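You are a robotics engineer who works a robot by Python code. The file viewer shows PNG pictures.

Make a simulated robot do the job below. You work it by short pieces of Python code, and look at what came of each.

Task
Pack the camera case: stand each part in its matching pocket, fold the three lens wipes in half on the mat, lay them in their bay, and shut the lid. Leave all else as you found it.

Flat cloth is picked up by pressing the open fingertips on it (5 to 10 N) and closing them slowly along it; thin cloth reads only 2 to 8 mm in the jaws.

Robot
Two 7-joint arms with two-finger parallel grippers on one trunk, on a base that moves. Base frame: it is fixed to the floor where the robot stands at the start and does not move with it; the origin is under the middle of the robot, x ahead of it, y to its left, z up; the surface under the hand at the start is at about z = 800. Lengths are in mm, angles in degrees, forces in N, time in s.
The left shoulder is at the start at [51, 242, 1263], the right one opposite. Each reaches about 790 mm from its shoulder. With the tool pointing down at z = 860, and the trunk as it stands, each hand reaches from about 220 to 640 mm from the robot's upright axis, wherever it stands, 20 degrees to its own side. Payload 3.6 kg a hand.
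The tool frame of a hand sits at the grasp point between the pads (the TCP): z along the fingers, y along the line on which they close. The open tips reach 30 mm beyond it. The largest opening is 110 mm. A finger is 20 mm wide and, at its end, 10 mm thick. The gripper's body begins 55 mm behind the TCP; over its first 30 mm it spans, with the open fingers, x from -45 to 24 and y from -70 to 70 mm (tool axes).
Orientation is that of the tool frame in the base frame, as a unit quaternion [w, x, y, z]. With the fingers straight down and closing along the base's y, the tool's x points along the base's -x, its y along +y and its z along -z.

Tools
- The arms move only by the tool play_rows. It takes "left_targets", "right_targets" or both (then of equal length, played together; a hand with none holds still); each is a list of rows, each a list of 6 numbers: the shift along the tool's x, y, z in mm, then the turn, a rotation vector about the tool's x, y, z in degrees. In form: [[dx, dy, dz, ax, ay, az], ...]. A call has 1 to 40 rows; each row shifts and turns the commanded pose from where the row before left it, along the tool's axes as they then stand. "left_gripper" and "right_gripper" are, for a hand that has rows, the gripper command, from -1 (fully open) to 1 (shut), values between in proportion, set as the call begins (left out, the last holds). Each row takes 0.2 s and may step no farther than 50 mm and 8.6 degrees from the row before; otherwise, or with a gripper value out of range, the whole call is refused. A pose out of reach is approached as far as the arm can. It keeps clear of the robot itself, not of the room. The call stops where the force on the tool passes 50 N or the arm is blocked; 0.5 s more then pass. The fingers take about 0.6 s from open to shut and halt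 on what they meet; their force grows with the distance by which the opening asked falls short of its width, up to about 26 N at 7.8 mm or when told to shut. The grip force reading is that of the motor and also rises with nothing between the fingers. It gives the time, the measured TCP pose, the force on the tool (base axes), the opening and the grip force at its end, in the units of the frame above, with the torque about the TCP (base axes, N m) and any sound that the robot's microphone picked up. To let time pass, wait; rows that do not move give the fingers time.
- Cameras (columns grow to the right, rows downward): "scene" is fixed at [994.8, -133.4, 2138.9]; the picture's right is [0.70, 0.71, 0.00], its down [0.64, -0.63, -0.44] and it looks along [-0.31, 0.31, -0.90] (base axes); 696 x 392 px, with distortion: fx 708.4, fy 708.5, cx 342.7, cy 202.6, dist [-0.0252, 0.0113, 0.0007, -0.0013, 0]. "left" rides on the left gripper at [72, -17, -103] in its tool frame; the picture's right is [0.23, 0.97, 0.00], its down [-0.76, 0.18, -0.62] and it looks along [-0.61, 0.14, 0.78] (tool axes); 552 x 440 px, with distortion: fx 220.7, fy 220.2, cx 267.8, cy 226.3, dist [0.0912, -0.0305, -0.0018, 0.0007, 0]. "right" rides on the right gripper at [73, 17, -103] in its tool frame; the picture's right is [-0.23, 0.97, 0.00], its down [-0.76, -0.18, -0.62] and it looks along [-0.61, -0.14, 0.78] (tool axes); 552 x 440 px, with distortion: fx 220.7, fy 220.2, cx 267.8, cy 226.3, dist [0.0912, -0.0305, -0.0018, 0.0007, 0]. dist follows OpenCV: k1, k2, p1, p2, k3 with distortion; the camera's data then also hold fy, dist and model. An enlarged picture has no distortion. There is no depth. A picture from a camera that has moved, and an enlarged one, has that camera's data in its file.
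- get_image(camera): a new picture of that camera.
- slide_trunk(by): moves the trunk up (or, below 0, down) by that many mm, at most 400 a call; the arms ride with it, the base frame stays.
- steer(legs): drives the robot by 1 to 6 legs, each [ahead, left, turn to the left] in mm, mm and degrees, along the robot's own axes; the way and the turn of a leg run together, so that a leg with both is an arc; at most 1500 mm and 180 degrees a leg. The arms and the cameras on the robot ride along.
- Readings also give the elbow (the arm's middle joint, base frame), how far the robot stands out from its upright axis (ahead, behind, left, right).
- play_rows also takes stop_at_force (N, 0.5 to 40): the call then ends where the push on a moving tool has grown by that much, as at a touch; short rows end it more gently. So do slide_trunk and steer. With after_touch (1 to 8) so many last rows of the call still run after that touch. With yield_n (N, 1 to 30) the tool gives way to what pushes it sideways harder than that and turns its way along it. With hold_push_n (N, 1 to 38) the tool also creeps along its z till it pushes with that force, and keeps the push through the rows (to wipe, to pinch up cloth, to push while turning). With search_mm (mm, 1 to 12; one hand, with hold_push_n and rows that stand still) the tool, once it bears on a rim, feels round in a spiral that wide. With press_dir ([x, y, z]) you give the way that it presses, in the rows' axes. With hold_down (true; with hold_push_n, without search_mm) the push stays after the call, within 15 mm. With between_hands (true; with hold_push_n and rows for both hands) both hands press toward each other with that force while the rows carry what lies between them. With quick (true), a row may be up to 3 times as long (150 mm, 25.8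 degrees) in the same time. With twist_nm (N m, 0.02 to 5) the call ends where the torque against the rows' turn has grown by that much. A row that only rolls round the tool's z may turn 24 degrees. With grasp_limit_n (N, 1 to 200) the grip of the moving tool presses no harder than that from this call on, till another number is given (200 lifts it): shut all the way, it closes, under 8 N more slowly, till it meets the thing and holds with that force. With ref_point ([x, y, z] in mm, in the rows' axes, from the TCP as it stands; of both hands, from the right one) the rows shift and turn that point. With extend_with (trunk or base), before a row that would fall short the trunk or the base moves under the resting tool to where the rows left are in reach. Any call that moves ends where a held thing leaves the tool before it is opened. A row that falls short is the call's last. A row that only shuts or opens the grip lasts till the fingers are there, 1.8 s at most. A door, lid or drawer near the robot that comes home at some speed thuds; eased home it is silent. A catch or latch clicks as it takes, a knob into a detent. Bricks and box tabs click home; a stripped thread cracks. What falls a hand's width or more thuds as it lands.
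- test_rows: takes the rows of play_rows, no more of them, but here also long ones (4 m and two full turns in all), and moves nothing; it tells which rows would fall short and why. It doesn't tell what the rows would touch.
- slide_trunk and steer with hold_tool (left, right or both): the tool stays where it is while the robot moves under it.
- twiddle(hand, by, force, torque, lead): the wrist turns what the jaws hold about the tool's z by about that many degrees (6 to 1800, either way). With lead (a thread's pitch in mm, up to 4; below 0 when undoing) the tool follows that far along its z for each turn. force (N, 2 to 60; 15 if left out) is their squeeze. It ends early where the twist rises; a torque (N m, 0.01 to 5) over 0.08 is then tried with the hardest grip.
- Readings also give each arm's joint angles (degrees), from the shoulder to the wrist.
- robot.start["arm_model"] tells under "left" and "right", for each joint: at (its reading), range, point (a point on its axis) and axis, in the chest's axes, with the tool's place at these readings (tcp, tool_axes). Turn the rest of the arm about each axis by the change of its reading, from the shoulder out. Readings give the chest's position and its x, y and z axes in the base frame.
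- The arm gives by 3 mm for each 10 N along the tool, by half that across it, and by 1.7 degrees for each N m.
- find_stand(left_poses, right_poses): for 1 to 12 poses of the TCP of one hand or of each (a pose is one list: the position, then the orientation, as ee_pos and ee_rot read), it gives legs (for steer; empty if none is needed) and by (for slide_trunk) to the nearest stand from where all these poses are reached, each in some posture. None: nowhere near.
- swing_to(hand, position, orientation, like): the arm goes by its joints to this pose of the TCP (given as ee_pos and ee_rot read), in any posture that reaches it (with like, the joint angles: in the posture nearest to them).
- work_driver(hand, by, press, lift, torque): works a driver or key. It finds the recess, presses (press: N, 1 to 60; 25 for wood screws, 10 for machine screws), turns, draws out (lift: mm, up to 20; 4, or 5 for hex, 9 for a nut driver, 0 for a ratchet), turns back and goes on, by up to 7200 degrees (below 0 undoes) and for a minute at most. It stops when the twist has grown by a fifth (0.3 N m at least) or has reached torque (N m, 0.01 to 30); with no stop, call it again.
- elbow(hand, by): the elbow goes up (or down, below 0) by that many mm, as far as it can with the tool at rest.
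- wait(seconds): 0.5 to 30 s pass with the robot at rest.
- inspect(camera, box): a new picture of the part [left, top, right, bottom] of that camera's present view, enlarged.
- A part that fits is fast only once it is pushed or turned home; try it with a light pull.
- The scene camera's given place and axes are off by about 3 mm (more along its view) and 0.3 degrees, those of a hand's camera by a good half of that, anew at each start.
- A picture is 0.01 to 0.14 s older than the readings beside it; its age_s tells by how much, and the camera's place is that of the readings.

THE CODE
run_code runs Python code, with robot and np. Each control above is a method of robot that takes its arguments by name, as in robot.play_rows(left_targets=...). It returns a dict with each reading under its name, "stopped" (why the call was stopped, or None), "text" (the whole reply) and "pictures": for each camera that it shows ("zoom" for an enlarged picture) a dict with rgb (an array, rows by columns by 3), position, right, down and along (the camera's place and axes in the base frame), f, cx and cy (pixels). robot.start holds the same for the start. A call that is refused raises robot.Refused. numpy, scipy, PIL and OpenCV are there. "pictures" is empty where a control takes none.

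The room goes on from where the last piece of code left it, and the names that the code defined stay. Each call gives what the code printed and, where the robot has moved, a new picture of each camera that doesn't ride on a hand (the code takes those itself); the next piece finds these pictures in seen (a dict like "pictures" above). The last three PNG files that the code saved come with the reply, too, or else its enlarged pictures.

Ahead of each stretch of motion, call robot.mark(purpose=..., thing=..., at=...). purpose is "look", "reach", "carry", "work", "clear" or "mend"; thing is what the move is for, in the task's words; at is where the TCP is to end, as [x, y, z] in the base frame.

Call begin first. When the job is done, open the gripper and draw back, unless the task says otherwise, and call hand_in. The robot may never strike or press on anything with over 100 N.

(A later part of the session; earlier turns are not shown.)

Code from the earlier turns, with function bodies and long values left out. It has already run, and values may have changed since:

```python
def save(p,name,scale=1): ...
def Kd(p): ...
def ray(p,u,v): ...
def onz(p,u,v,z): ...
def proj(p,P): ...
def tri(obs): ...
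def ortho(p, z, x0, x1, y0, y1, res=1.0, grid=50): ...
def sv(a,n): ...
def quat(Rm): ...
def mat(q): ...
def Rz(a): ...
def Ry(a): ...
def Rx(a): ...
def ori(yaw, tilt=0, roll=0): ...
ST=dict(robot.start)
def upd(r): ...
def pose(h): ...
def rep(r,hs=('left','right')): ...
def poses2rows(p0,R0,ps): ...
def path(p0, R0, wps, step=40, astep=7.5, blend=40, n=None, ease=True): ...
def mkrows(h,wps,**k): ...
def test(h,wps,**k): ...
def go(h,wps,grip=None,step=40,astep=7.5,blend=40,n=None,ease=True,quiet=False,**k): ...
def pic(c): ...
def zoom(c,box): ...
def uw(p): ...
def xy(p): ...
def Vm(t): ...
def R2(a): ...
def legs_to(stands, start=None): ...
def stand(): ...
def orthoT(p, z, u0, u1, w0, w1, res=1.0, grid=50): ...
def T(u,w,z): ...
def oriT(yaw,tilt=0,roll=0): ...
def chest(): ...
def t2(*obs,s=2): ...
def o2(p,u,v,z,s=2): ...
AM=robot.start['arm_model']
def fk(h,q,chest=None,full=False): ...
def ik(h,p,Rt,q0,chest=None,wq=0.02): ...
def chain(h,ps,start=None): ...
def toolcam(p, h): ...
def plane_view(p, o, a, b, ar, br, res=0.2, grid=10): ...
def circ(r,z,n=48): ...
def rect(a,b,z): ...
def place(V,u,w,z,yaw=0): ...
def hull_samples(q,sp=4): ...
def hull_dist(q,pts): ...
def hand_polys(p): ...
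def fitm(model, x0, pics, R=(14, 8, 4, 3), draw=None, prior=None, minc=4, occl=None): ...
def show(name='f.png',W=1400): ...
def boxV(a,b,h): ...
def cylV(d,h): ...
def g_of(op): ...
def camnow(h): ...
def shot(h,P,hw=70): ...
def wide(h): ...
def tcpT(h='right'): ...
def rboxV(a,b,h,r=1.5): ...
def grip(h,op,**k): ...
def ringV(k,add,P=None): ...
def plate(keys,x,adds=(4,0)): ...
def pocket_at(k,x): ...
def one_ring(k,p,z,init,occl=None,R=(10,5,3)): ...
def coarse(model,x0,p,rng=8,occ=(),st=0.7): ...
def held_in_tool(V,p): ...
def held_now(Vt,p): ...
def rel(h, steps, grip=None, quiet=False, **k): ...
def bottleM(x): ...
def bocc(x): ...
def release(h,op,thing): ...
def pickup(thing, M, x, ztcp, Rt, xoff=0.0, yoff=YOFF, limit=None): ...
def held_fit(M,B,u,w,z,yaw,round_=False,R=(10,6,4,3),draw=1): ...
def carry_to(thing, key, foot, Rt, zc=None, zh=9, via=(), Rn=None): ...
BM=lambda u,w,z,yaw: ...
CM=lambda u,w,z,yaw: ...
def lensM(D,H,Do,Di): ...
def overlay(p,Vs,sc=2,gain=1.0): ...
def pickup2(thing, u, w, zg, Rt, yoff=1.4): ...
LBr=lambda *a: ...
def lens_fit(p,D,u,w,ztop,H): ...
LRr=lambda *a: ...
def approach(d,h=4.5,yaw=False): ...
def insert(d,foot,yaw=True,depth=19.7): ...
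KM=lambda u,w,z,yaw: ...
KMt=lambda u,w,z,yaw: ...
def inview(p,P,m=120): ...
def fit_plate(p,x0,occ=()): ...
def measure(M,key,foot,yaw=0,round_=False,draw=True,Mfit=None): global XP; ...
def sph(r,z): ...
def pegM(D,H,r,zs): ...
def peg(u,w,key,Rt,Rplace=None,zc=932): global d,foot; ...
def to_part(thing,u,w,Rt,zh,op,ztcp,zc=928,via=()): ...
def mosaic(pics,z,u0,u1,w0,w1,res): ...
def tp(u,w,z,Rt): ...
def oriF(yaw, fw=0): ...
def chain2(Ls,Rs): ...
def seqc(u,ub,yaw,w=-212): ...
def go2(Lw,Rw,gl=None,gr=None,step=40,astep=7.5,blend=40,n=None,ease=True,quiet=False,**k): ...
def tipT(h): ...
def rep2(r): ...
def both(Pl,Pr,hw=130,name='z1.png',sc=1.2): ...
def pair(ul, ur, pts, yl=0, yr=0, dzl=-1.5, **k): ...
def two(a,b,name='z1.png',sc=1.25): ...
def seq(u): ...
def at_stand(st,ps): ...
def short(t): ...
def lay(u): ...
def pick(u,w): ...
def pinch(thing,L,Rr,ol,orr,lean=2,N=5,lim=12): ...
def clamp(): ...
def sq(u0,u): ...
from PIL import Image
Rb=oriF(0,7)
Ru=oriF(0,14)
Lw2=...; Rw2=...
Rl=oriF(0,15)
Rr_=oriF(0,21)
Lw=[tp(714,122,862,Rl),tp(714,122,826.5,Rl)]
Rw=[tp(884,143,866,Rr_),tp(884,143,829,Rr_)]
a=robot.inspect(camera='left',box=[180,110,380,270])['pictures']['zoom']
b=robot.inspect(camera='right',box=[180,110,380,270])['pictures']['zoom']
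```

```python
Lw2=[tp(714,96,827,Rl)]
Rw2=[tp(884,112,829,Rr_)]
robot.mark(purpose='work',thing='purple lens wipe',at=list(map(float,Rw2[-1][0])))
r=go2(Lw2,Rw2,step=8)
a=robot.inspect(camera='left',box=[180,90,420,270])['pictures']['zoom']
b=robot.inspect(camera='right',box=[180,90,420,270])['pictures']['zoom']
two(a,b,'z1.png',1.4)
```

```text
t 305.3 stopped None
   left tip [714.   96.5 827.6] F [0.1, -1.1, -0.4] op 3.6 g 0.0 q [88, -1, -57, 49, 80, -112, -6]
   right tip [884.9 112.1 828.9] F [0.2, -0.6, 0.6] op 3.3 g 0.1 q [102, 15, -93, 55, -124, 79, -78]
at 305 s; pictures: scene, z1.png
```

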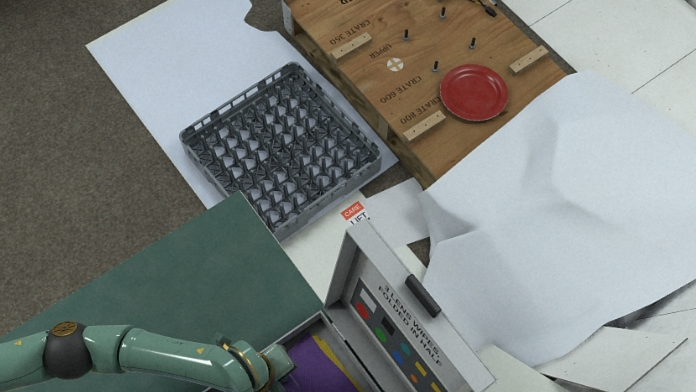

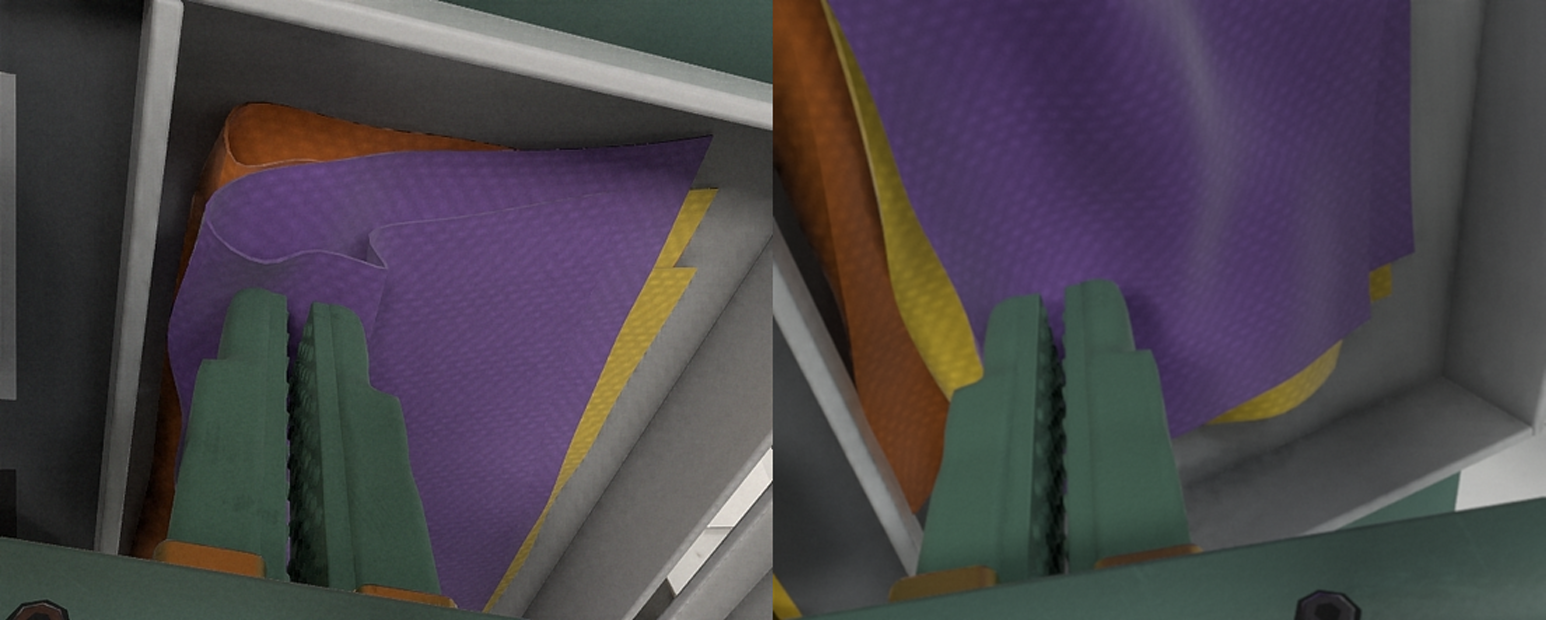

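```python
Lw2=[tp(714,89,828,Rl),tp(714,89,850,Rl),tp(712,80,945,oriF(0,20))]
Rw2=[tp(884,104,829.5,Rr_),tp(884,102,852,Rr_),tp(888,95,948,oriF(0,24))]
robot.mark(purpose='clear',thing='purple lens wipe',at=list(map(float,Rw2[-1][0])))
print(chain2(Lw2,Rw2))
r=go2(Lw2,Rw2,step=20,blend=5)
Lp=robot.get_image(camera='left')['pictures']['left']
Rp=robot.get_image(camera='right')['pictures']['right']
a=robot.inspect(camera='left',box=[180,60,400,270])['pictures']['zoom']
b=robot.inspect(camera='right',box=[160,0,400,220])['pictures']['zoom']
two(a,b,'z1.png',1.4)
Image.fromarray(np.hstack([Lp['rgb'],Rp['rgb']])).resize((1656,660),Image.LANCZOS).save('lr.png')
```

```text
every row is in reach
t 307.4 stopped None
   left tip [711.3  79.6 944.2] F [0.4, -0.3, -0.7] op 3.6 g 0.1 q [95, 2, -54, 63, 93, -132, 12]
   right tip [887.7  95.  947.7] F [0.1, -0.7, 0.8] op 3.3 g 0.1 q [115, 20, -93, 65, -123, 89, -77]
at 307 s; pictures: scene, z1.png, lr.png
```

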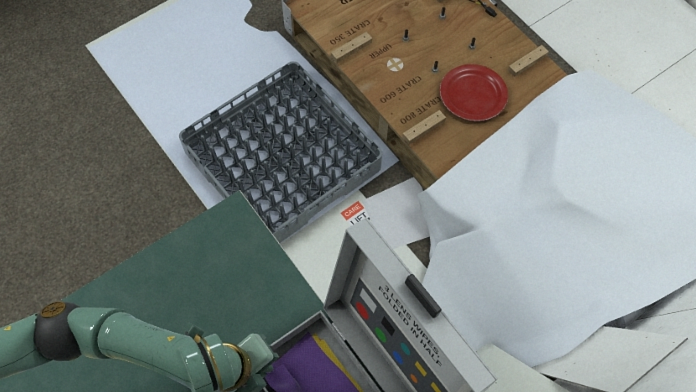

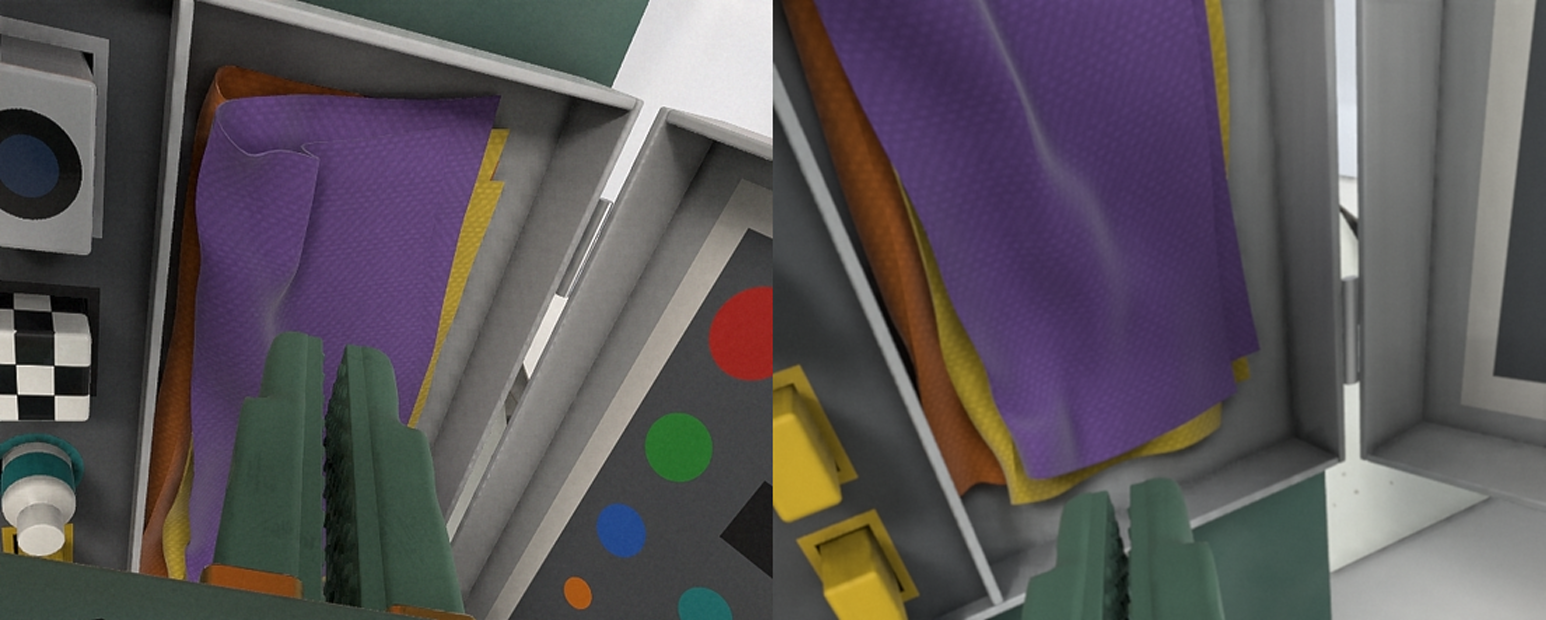

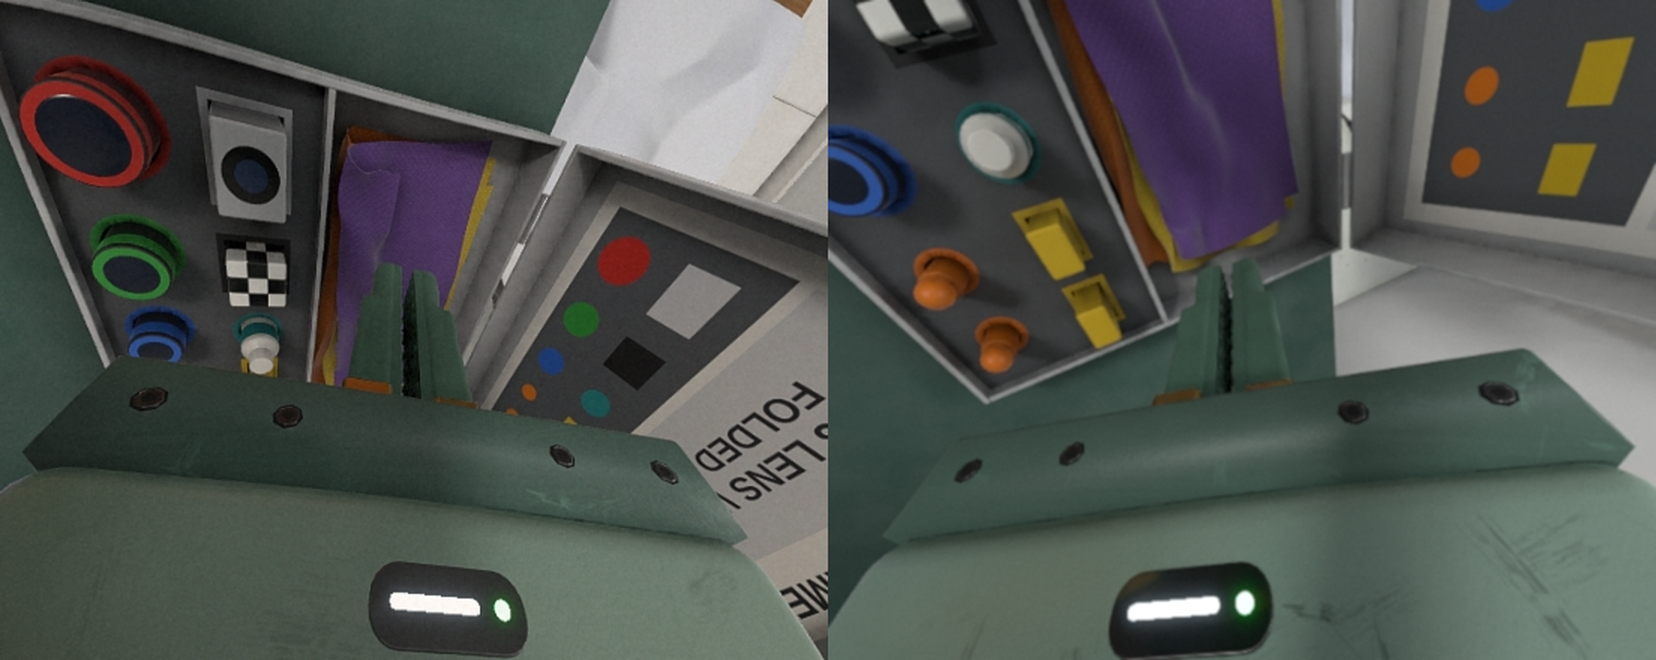

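```python
ZL=robot.inspect(camera='scene',box=[310,205,510,392])['pictures']['zoom']
ZH=robot.inspect(camera='scene',box=[385,262,465,330])['pictures']['zoom']
save(ZL,'a.png',2); save(ZH,'b.png',2)
ims=[]
names=['L0','R0','R1','R2p','L2p','R3','L3','R4','L4','R5','L5']
for n in names:
    p=globals()[n]
    try:
        ims.append(np.array(Image.fromarray(p['rgb']).resize((460,367))))
    except Exception as e: print(n,e)
while len(ims)%4: ims.append(np.zeros_like(ims[0]))
sv(np.vstack([np.hstack(ims[i:i+4]) for i in range(0,len(ims),4)]),'c.png')
```

```text
at 307 s; pictures: a.png, b.png, c.png
```

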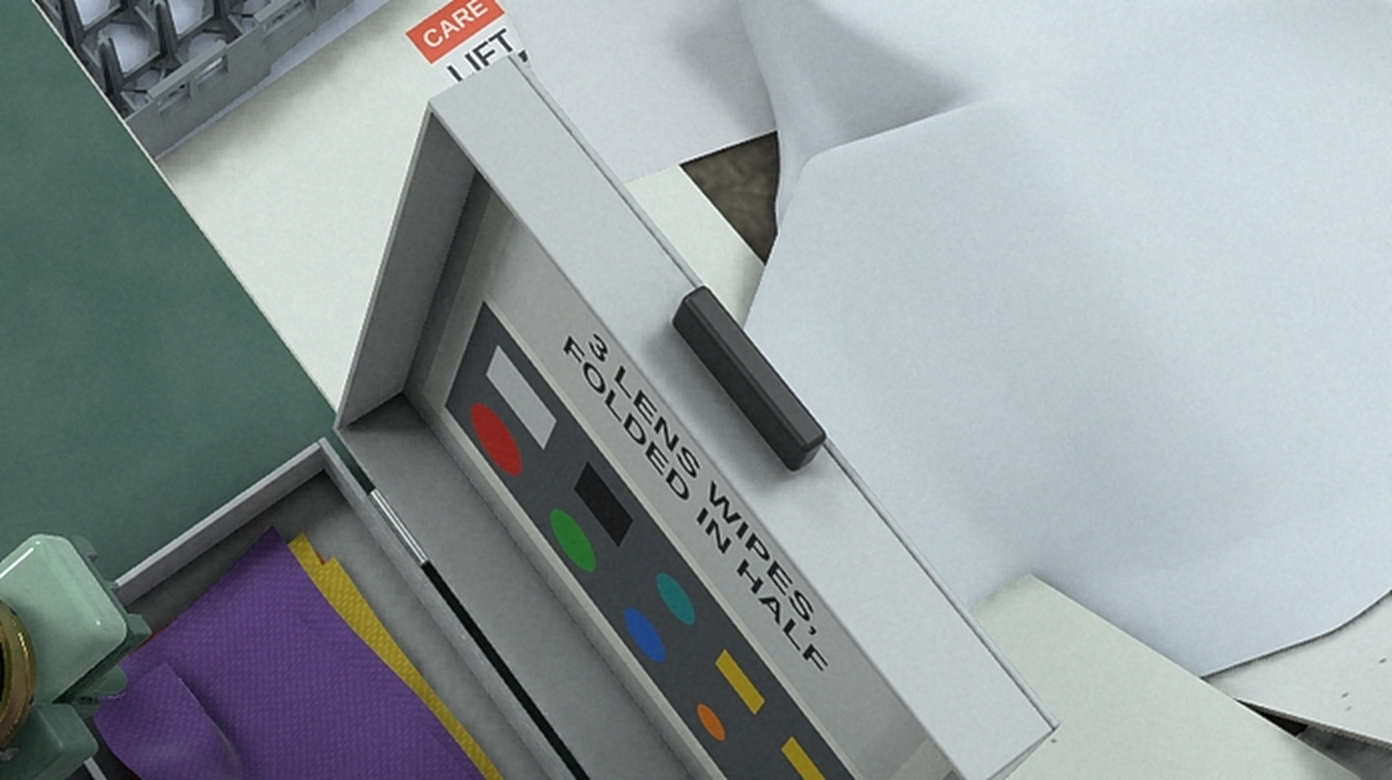

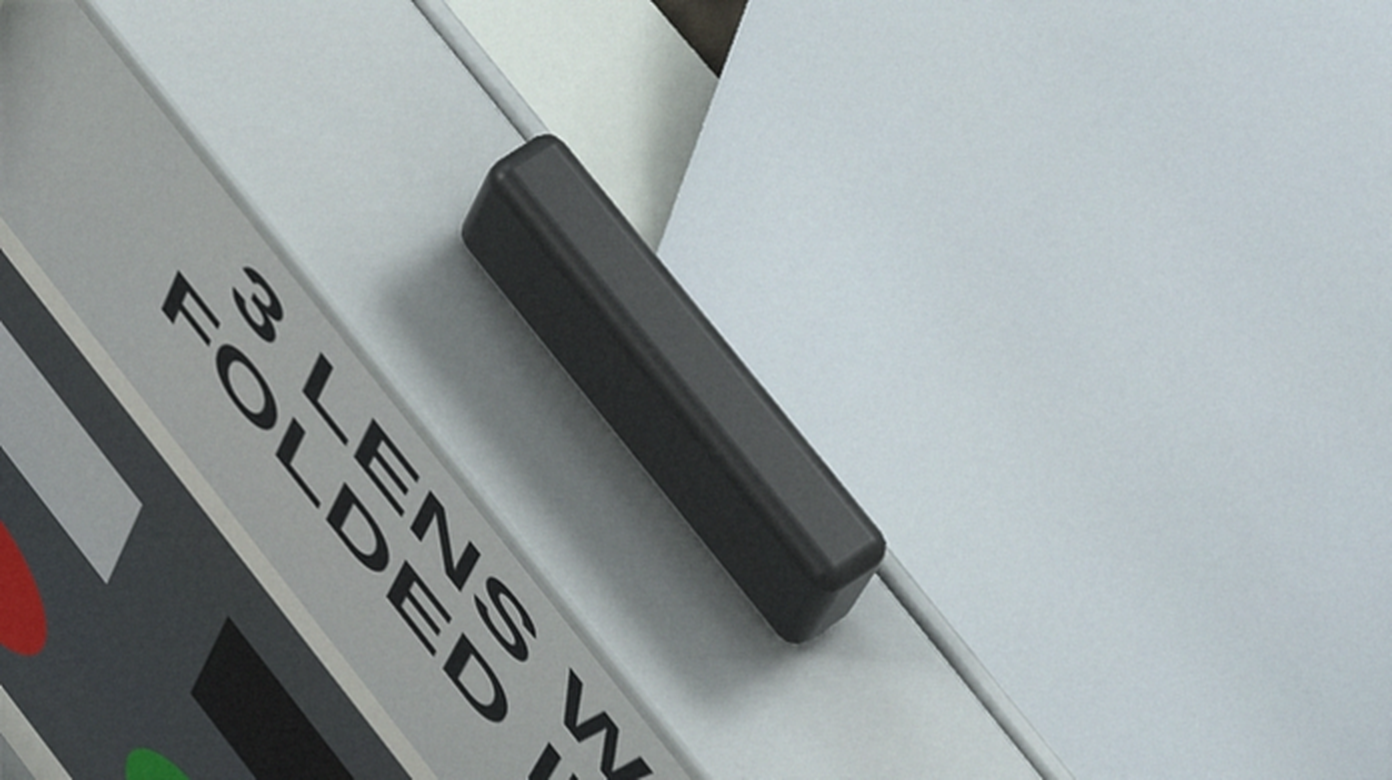

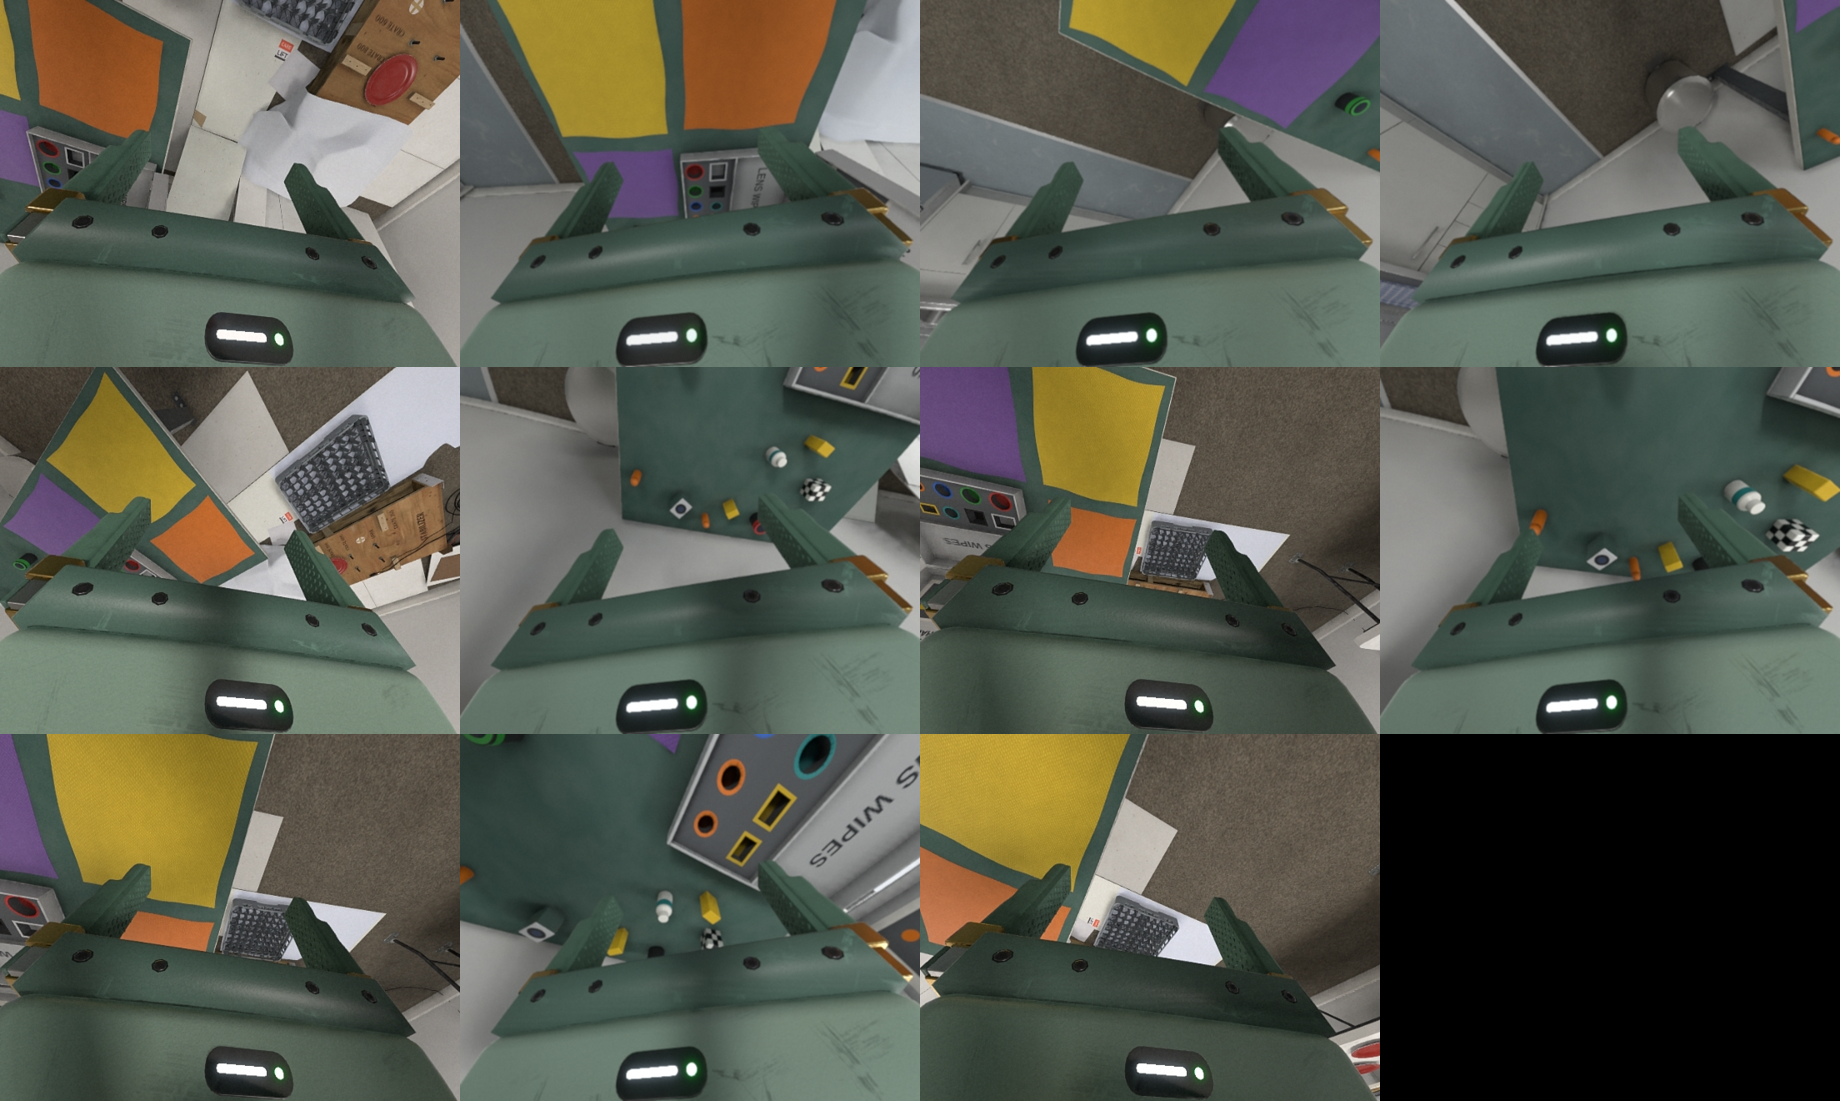

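```python
def ray(p,px,py,s=2):
    d=np.array(p['right'])*((px/s-p['cx'])/p['f'])+np.array(p['down'])*((py/s-p['cy'])/p['f'])+np.array(p['along'])
    o=np.array(p['position'],float)
    oT=np.array([*uw(o)[:2],o[2]]); e=o+d*100; eT=np.array([*uw(e)[:2],e[2]])
    return oT,(eT-oT)/np.linalg.norm(eT-oT)
def hit(p,px,py,ax,val,s=2):
    o,d=ray(p,px,py,s); return o+d*(val-o[ax])/d[ax]
cc=hit(ZL,324,438,2,845); print('case corner',cc, 'cam',ray(ZL,0,0)[0])
for U in (cc[0],):
    P={k:hit(ZL,*v,0,U) for k,v in dict(rimTop=(430,101),outTop=(513,57),rimHinge=(337,427)).items()}
    for k,v in P.items(): print(k,v.round(1))
    d=P['rimTop']-P['rimHinge']; print('len',np.linalg.norm(d),'ang',np.degrees(np.arctan2(d[2],-d[1])))
    e=P['outTop']-P['rimTop']; print('depth',np.linalg.norm(e),'ang',np.degrees(np.arctan2(e[2],-e[1])))
    q=hit(ZL,1057,728,2,P['outTop'][2]); print('outTopRight',q.round(1))
print('hinge',hit(ZL,372,490,2,845),hit(ZL,427,562,2,845))
print('left cam', o2(a,643/1.4*2,99/1.4*2,845), o2(a,665/1.4*2,108/1.4*2,846))
print('right cam', o2(b,(1343-773)/1.4*2,460/1.4*2,845), o2(b,(1362-773)/1.4*2,456/1.4*2,846))
print('front corners', o2(Rp,(990-828)/1.5,401/1.5,845,1), o2(Lp,0.5,0.5,845,1),o2(Lp,108/1.5,365/1.5,845,1))
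```

```text
case corner [644.54273534 233.48545936 845.        ] cam [1003.33130693   27.36582776 2138.9       ]
rimTop [ 644.5  291.4 1145.4]
outTop [ 644.5  329.9 1135.7]
rimHinge [644.5 240.8 847.9]
len 301.7078665386942 ang 99.6526778994559
depth 39.72143251901619 ang -165.95784960576586
outTopRight [ 953.3  330.6 1135.7]
hinge [677.24191464 237.19119362 845.        ] [718.66787755 238.05430781 845.        ]
left cam [636.2 207.4 845. ] [636.  210.7 846. ]
right cam [807.8 261.  845. ] [807.6 263.9 846. ]
front corners [820.5 103.1 845. ] [654.6  40.6 845. ] [720.8  46.4 845. ]
at 307 s; pictures: none, as the robot has not moved
```

```python
ang=np.radians(100); er=np.array([0,-np.cos(ang),np.sin(ang)]); en=np.array([0,np.sin(ang),np.cos(ang)])
Hs=np.array([644.5,237.5,846])
def hitpl(p,px,py,P0,n):
    o,d=ray(p,px,py); return o+d*((P0-o)@n)/(d@n)
def lid(P): return np.array([P[0],(P-Hs)@er,(P-Hs)@en]).round(1)
for k,v in P.items(): print(k,lid(v))
bl=hitpl(ZH,462,236,P['rimTop'],er); br=hitpl(ZH,795,645,P['rimTop'],er)
print('base',lid(bl),lid(br))
nn=(bl-Hs)@en
for nm,px,py in (('topL near',498,168),('topR near',830,590)):
    print(nm,lid(hitpl(ZH,px,py,bl,en)))
tl=hitpl(ZH,498,168,bl,en)
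for nm,px,py in (('topL far',550,132),('topR far',889,548)):
    print(nm,lid(hitpl(ZH,px,py,tl,er)))
print(a['rgb'].shape,b['rgb'].shape)
print('L case corner',o2(a,641,100,845,1.4),'lid corner',o2(a,664,108,847,1.4))
print('R case corner',o2(b,1343-773,460,845,1.4),'lid corner',o2(b,1362-773,456,847,1.4))
print('R front corner',o2(Rp,990-828,402,845,1.5),'L front',o2(Lp,108,365,845,1.5),o2(Lp,1,35,845,1.5))
print(stand(),chest())
for h in ('left','right'):
    print(h,[ (round(j['at']),j['range']) for j in AM[h]['joints']] if 'joints' in AM[h] else AM[h].keys())
```

```text
rimTop [644.5 304.2   1.1]
outTop [644.5 301.4  40.7]
rimHinge [644.5   2.5   2.9]
base [764.3 304.2  22.2] [832.3 304.2  23. ]
topL near [764.6 324.8  22.2]
topR near [832.6 323.3  22.2]
topL far [764.2 324.8  31.3]
topR far [832.6 324.8  31.6]
(443, 552, 3) (443, 552, 3)
L case corner [636.4 207.2 845. ] lid corner [636.  210.1 847. ]
R case corner [807.8 261.  845. ] lid corner [807.5 263.5 847. ]
R front corner [820.7 103.  845. ] L front [720.8  46.4 845. ] [660.1  39.6 845. ]
[ 662.7 -603.    82.1] (array([92.9, -1.3]), np.float64(1082.3), 14.9)
left dict_keys(['at', 'range', 'point', 'axis', 'slides', 'tcp', 'tool_axes'])
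right dict_keys(['at', 'range', 'point', 'axis', 'slides', 'tcp', 'tool_axes'])
at 307 s; pictures: none, as the robot has not moved
```

```python
print('L case corner',hit(a,641,100,2,845,1.4).round(1),'lid corner',hit(a,664,108,2,847,1.4).round(1))
print('R case corner',hit(b,1343-773,460,2,845,1.4).round(1),'lid corner',hit(b,1362-773,456,2,847,1.4).round(1))
print(a['position'],a['f'],a['cx'],a['cy'],Lp['position'])
for nm,p,px,py in (('R front',Rp,990-828,402),('Lfront',Lp,108,365),('Lfront2',Lp,1,35),('Lback',Lp,565,143)):
    Q=onz(p,px/1.5,py/1.5,845); print(nm,Q,uw(Q))
for h in ('left','right'):
    print(h,AM[h]['range'],AM[h]['slides'])
    print(np.round(AM[h]['point']),np.round(AM[h]['axis'],2),np.round(AM[h]['at']))
print(ST.keys() if isinstance(ST,dict) else ST)
```

```text
L case corner [653.2 227.5 845. ] lid corner [653.6 237.6 847. ]
R case corner [958.5 231.8 845. ] lid corner [959.4 240.6 847. ]
[ 633.8  -84.6 1064.1] 480.9 230.5 347.7 [ 633.8  -84.6 1064.1]
R front [826.66463146 -29.56881979 845.        ] [820.75813479 102.97966877 845.        ]
Lfront [718.99211959 -69.42125869 845.        ] [720.84234884  46.425072   845.        ]
Lfront2 [657.9614835  -66.46279092 845.        ] [660.12379133  39.58783224 845.        ]
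Lback [651.20073884  35.94532443 845.        ] [637.07688399 139.59768086 845.        ]
left [[-66.0, 170.0], [-23.0, 147.0], [-147.0, 147.0], [2.0, 144.0], [-164.0, 164.0], [-164.0, 164.0], [-172.0, 172.0]] [False, False, False, False, False, False, False]
[[ 42. 174.  -2.]
 [ 42. 242.  -2.]
 [ 91. 319.  15.]
 [229. 483.  66.]
 [302. 428.  98.]
 [410. 273. 148.]
 [413. 273.  93.]] [[ 0.   -1.   -0.  ]
 [-0.33 -0.    0.94]
 [-0.53 -0.83 -0.19]
 [ 0.38 -0.03 -0.92]
 [-0.55  0.79 -0.26]
 [-0.87  0.17  0.46]
 [-0.05 -0.    1.  ]] [ 111.   56.  -87.  108.  151. -130.  101.]
right [[-66.0, 170.0], [-23.0, 147.0], [-147.0, 147.0], [2.0, 144.0], [-164.0, 164.0], [-164.0, 164.0], [-172.0, 172.0]] [False, False, False, False, False, False, False]
[[  42. -174.   -2.]
 [  42. -242.   -2.]
 [ 118. -285.   31.]
 [ 311. -361.  106.]
 [ 383. -297.  106.]
 [ 487. -132.   83.]
 [ 490. -132.   28.]] [[ 0.   -1.   -0.  ]
 [ 0.4   0.   -0.92]
 [ 0.81 -0.46  0.36]
 [-0.25  0.28  0.93]
 [ 0.53  0.84 -0.11]
 [-0.38  0.76 -0.52]
 [ 0.06  0.   -1.  ]] [ 115.   27. -109.   90. -102.   98. -151.]
dict_keys(['stopped', 'text', 't', 'left_ee_pos', 'left_ee_rot', 'left_contact_force', 'left_ft_torque', 'left_opening', 'left_grasp_force', 'left_joint angles', 'left_elbow', 'right_ee_pos', 'right_ee_rot', 'right_contact_force', 'right_ft_torque', 'right_opening', 'right_grasp_force', 'right_joint angles', 'right_elbow', 'trunk travel left (down, up)', 'robot x, y, heading', 'stands out', 'chest position', 'chest axes', 'pictures', 'arm_model', "right joints allow a turn about the tool's z of", 'left_mean force', 'right_mean force', 'stopped in row 6 (right hand)', 'stopped in row 8 (right hand)', 'stopped in row 7 (right hand)', "left joints allow a turn about the tool's z of"])
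at 307 s; pictures: none, as the robot has not moved
```

```python
import cv2
def ray(p,u,v):
    if 'dist' in p and p['dist'] is not None and np.any(p['dist']):
        K=np.array([[p['f'],0,p['cx']],[0,p.get('fy',p['f']),p['cy']],[0,0,1.]])
        x,y=cv2.undistortPoints(np.array([[[u,v]]],float),K,np.array(p['dist'],float))[0,0]
    else: x,y=(u-p['cx'])/p['f'],(v-p['cy'])/p['f']
    d=np.array(p['right'])*x+np.array(p['down'])*y+np.array(p['along'])
    return np.array(p['position'],float),d/np.linalg.norm(d)
def rayT(p,px,py,s=2):
    o,d=ray(p,px/s,py/s); e=o+d*100
    oT=np.array([*uw(o)[:2],o[2]]); eT=np.array([*uw(e)[:2],e[2]])
    return oT,(eT-oT)/100
def hit(p,px,py,ax,val,s=2):
    o,d=rayT(p,px,py,s); return o+d*(val-o[ax])/d[ax]
print('check',o2(a,641,100,845,1.4),hit(a,641,100,2,845,1.4))
for nm,p,px,py in (('R front',Rp,990-828,402),('Lfront',Lp,108,365),('Lfront2',Lp,1,35),('Lback',Lp,565,143)):
    print(nm,hit(p,px,py,2,845,1.5).round(1))
HW,HZ,HU=235.,846.,805.5
def piv(th,r=320.,n=27.):
    t=np.radians(th); return np.array([HU,HW-r*np.cos(t)+n*np.sin(t),HZ+r*np.sin(t)+n*np.cos(t)])
def lpose(th,lean,r=320.,n=27.,over=8.):
    p=piv(th,r,n); l=np.radians(lean); t=p+over*np.array([0,np.sin(l),-np.cos(l)])
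    return tp(*t,oriF(-90,lean))
print(piv(100),piv(0)); Rt=oriF(-90,70); print(np.round(Rt if isinstance(Rt,np.ndarray) else Rt.as_matrix(),2))
for st in ((658,-582,97),(656,-582,101),(655,-580,106)):
  for l0,l1 in ((72,15),(72,30),(75,85)):
    ps=[lpose(th,l1+(l0-l1)*th/100) for th in (100,85,70,55,40,25,12,0)]
    pre=tp(*(piv(100)+np.array([0,-120,45])),oriF(-90,l0))
    try: print(st,l0,l1,chain('right',at_stand(st,[pre]+ps)))
    except Exception as e: print('err',e); break
```

```text
check [653.2 227.3 845. ] [653.20545447 227.47125028 845.        ]
R front [957.3 -68.6 845. ]
Lfront [844.  -70.7 845. ]
Lfront2 [667.8 -63.4 845. ]
Lback [654.3 228.1 845. ]
[ 805.5         317.15722618 1156.44998017] [805.5 -85.  873. ]
[[ 0.05  0.99  0.15]
 [ 0.34 -0.16  0.93]
 [ 0.94  0.   -0.34]]
(658, -582, 97) 72 15 every row is in reach
(658, -582, 97) 72 30 every row is in reach
(658, -582, 97) 75 85 right hand would fall short: row 5, 6, 7, 8, 9 (row 5: joint 3, 5 at its end (1 is at the shoulder); short by 22.0 mm and 1.0 degrees; another posture of the arm reaches the last pose; with extend_with the robot looks for a place from which the rows are in reach)
(656, -582, 101) 72 15 every row is in reach
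(656, -582, 101) 72 30 every row is in reach
(656, -582, 101) 75 85 right hand would fall short: row 5, 6, 7, 8, 9 (row 5: joint 3, 5 at its end (1 is at the shoulder); short by 33.0 mm and 1.0 degrees; the last pose is in reach with the trunk moved by 50.0 mm; with extend_with the robot looks for a place from which the rows are in reach)
(655, -580, 106) 72 15 every row is in reach
(655, -580, 106) 72 30 right hand would fall short: row 8, 9 (row 8: joint 4 at its end (1 is at the shoulder); short by 60.0 mm and 5.0 degrees; the last pose is in reach with the trunk moved by 50.0 mm; with extend_with the robot looks for a place from which the rows are in reach)
(655, -580, 106) 75 85 right hand would fall short: row 5, 6, 7, 8, 9 (row 5: joint 1, 3, 5 at its end (1 is at the shoulder); short by 43.0 mm and 3.0 degrees; the last pose is in reach with the trunk moved by 50.0 mm; with extend_with the robot looks for a place from which the rows are in reach)
at 307 s; pictures: scene
```

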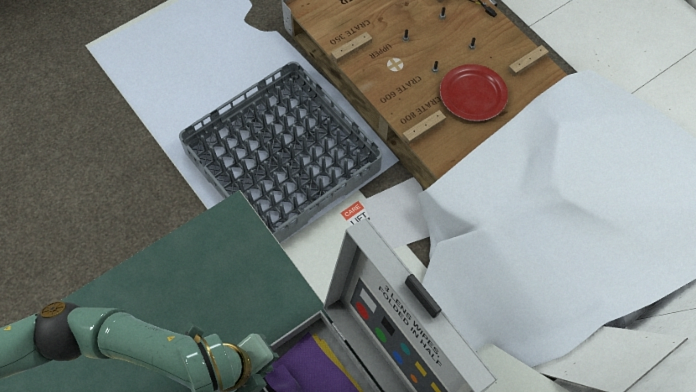

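```python
STL=(658,-584,97)
for st in (STL,(658,-598,95),(658,-574,99)):
    ps=[lpose(th,28+(72-28)*th/100) for th in (100,85,70,55,40,25,12,0)]
    pre=tp(*(piv(100)+np.array([0,-110,42])),oriF(-90,72))
    print(st,chain('right',at_stand(st,[pre]+ps)))
preR=at_stand(STL,[pre])[0]
restL=tp(590,-120,1005,oriF(0,15))
print(uw(preR[0]),preR[0][2])
print(chain2([restL],[preR]))
print(legs_to([STL]), ST['stands out'])
```

```text
(658, -584, 97) every row is in reach
(658, -598, 95) every row is in reach
(658, -574, 99) every row is in reach
[1001.12525419   95.13868251 1208.02950699] 1208.029506992523
every row is in reach
([[19.01399485957733, 4.896146528130342, 14.899999999999991]], array([[ 662.73329747, -602.99822257,   82.1       ],
       [ 662.6531685 , -602.32593974,   82.6137931 ],
       [ 662.56701422, -601.65440247,   83.12758621],
       [ 662.47484155, -600.98366478,   83.64137931],
       [ 662.3766579 , -600.31378058,   84.15517241],
       [ 662.27247118, -599.64480376,   84.66896552],
       [ 662.16228976, -598.9767881 ,   85.18275862],
       [ 662.0461225 , -598.30978733,   85.69655172],
       [ 661.92397873, -597.64385508,   86.21034483],
       [ 661.79586829, -596.9790449 ,   86.72413793],
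       [ 661.66180148, -596.31541025,   87.23793103],
       [ 661.52178907, -595.6530045 ,   87.75172414],
       [ 661.37584232, -594.9918809 ,   88.26551724],
       [ 661.22397297, -594.33209263,   88.77931034],
       [ 661.06619324, -593.67369274,   89.29310345],
       [ 660.90251581, -593.01673417,   89.80689655],
       [ 660.73295383, -592.36126976,   90.32068966],
       [ 660.55752096, -591.7073522 ,   90.83448276],
       [ 660.37623129, -591.05503409,   91.34827586],
       [ 660.1890994 , -590.40436788,   91.86206897],
       [ 659.99614034, -589.7554059 ,   92.37586207],
       [ 659.79736963, -589.10820031,   92.88965517],
       [ 659.59280325, -588.46280318,   93.40344828],
       [ 659.38245765, -587.8192664 ,   93.91724138],
       [ 659.16634974, -587.17764172,   94.43103448],
       [ 658.94449691, -586.53798073,   94.94482759],
       [ 658.71691699, -585.90033487,   95.45862069],
       [ 658.48362828, -585.26475542,   95.97241379],
       [ 658.24464954, -584.63129348,   96.4862069 ],
       [ 658.        , -584.        ,   97.        ]])) [740.0, 320.0, 310.0, 390.0]
at 307 s; pictures: scene
```

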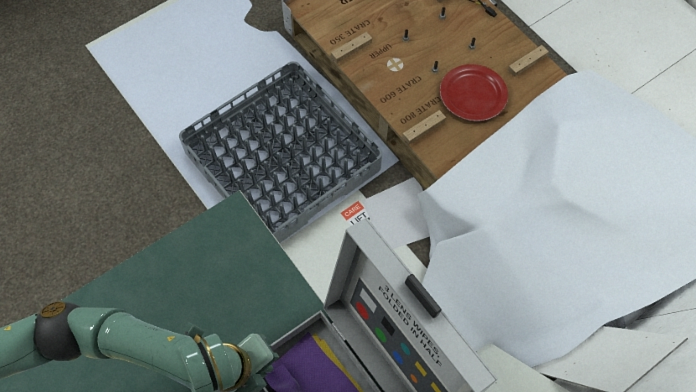

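```python
STL=(659,-590,96)
pre=tp(*(piv(100)+np.array([0,-100,38])),oriF(-90,72))
preR=at_stand(STL,[pre])[0]
robot.mark(purpose='reach',thing='lid handle',at=list(map(float,pre[0])))
r=go2([restL],[preR],gl=-1,gr=g_of(102),step=40)
if r['stopped'] is None:
    legs,tr=legs_to([STL])
    r=upd(robot.steer(legs=legs)); print(ST['stopped'],stand(),tipT('right'),tipT('left'))
Rp=robot.get_image(camera='right')['pictures']['right']
save(Rp,'a.png',2)
b=robot.inspect(camera='right',box=[170,60,370,240])['pictures']['zoom']; save(b,'b.png',2)
```

```text
t 311.1 stopped None
   left tip [ 589.3 -119.8 1004.3] F [0.2, -0.8, -0.1] op 110.1 g 0.1 q [114, 37, -72, 121, 144, -136, 52]
   right tip [ 999.6  144.7 1195.1] F [-0.7, -1.2, 3.5] op 101.7 g 0.0 q [121, 33, -81, 78, -159, 77, 35]
None [ 657.9 -592.2   96.2] [ 804.8  216.1 1194.8] [ 471.3 -139.4 1004.2]
at 313 s; pictures: scene, a.png, b.png
```

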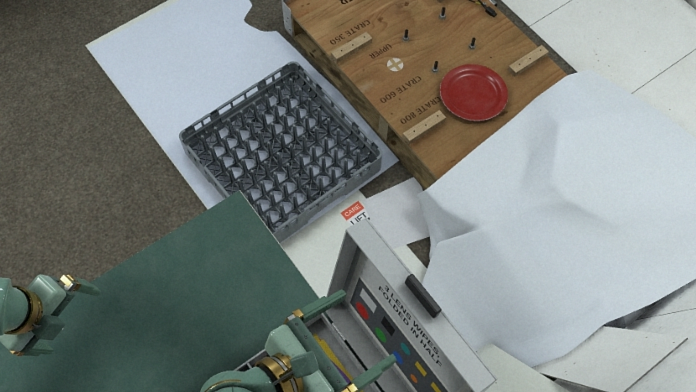

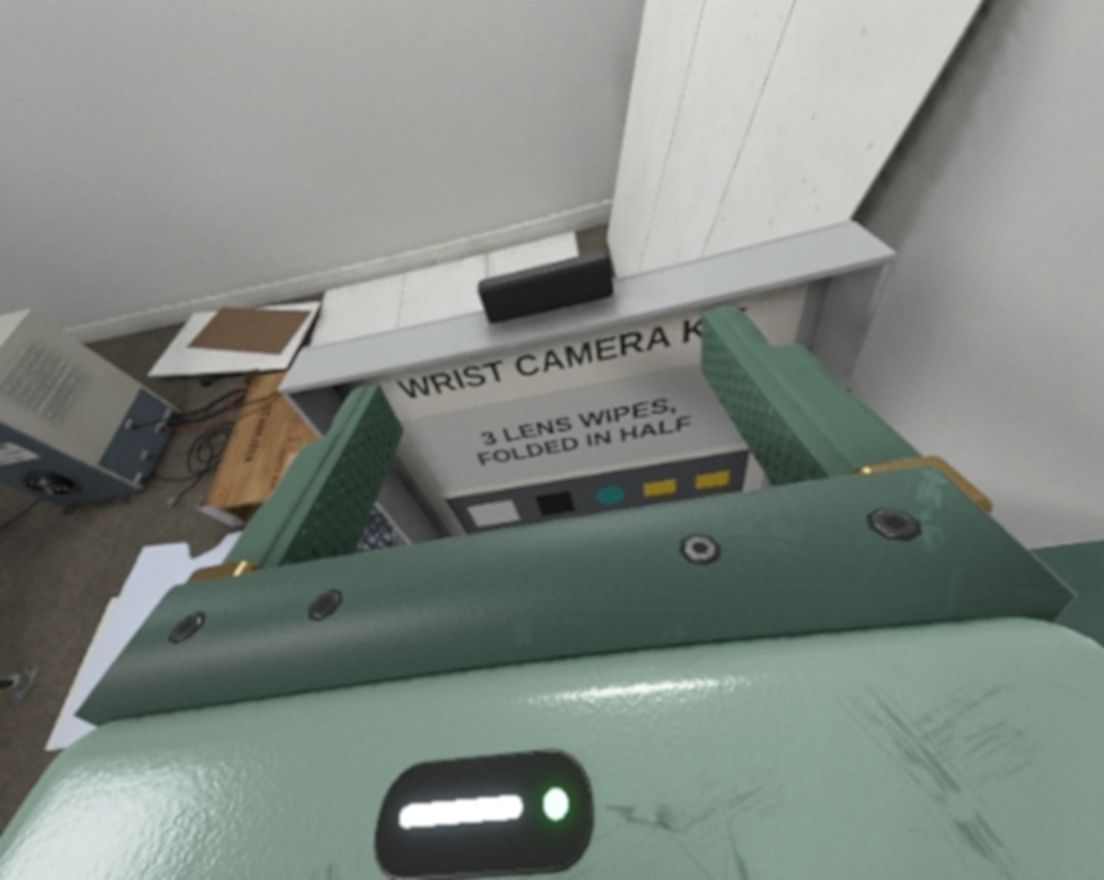

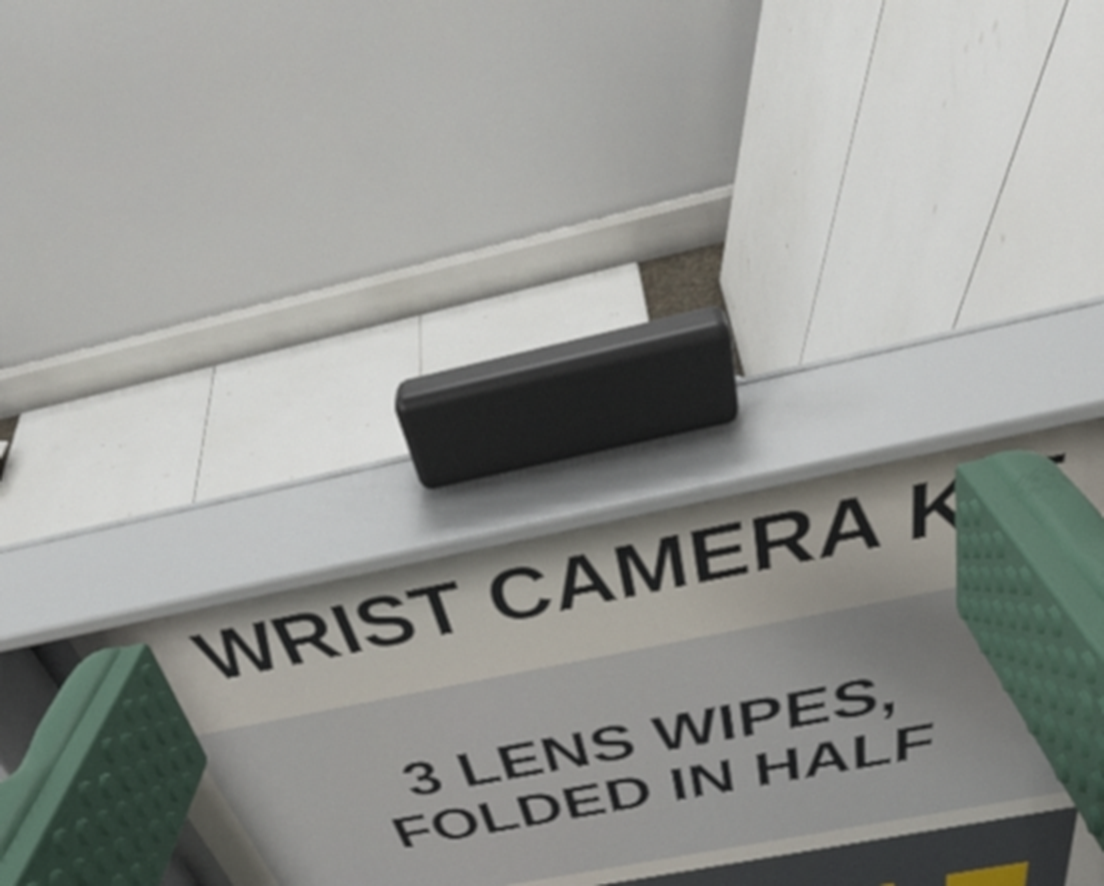

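```python
for nm,ob,oz in (('baseL',(424,489),(462,236)),('topL',(396,404),(498,168)),('baseR',(738,419),(795,645)),('topR',(728,326),(830,590))):
    print(nm,t2((b,*ob),(ZH,*oz),s=2))
for nm,ob,oz in (('rimL',(279,389),(430,101)),('outL',(303,347),(513,57)),('outR',(851,221),(1057,728))):
    print(nm,t2((Rp,*ob),(ZL,*oz),s=2))
# right camera alone: rim corners at known u
for nm,px,U in (('rimL',(279,389),653),('rimR',(895,255),958.5),('outL',(303,347),653),('outR',(851,221),958.5)):
    print(nm,hit(Rp,*px,0,U).round(1))
print('finger',tipT('right'),rayT(Rp,0,0)[0])
```

```text
baseL (array([ 769. ,  311.3, 1145.1]), [3.9, 3.9])
topL (array([ 769.3,  315.1, 1164.9]), [4.0, 4.0])
baseR (array([ 838. ,  309.5, 1147.7]), [4.9, 4.9])
topR (array([ 838.3,  311.9, 1167.9]), [4.6, 4.6])
rimL (array([ 645.9,  292.8, 1145.1]), [2.2, 2.2])
outL (array([ 649. ,  329.4, 1142.1]), [2.8, 2.8])
outR (array([ 956.7,  324.7, 1145.3]), [4.3, 4.3])
rimL [ 653.   288.5 1149.4]
rimR [ 958.5  282.  1151.8]
outL [ 653.   328.8 1142.9]
outR [ 958.5  319.5 1145.8]
finger [ 804.8  216.1 1194.8] [ 823.44318619  109.76506328 1304.4       ]
at 313 s; pictures: none, as the robot has not moved
```

```python
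OFF0=np.array([-1.5,-0.7,5.0]); OFF1=np.array([-0.8,0,0.])
def lp(th,extra=(0,0,0),l0=72,l1=28,over=8.):
    f=th/100; lean=l1+(l0-l1)*f
    p=piv(th)+OFF1+(OFF0-OFF1)*f+np.array(extra,float); l=np.radians(lean)
    return tp(*(p+over*np.array([0,np.sin(l),-np.cos(l)])),oriF(-90,lean))
G=lp(100)
robot.mark(purpose='reach',thing='lid handle',at=list(map(float,G[0])))
r=go('right',[G],step=22)
Rp2=robot.get_image(camera='right')['pictures']['right']
b2=robot.inspect(camera='right',box=[160,120,400,290])['pictures']['zoom']; save(b2,'b.png',2)
ZH2=robot.inspect(camera='scene',box=[370,250,480,345])['pictures']['zoom']; save(ZH2,'c.png',2)
```

```text
t 314.6 stopped None
right [ 841.7  162.1 1168.3] z [ 0.151  0.939 -0.309] y [ 0.987 -0.16  -0.003] F [-0.6, -1.7, 3.6] open 101.7 grip 0.0 q [117.0, 12.9, -81.4, 31.9, -143.7, 49.3, 25.1]
at 315 s; pictures: scene, b.png, c.png
```

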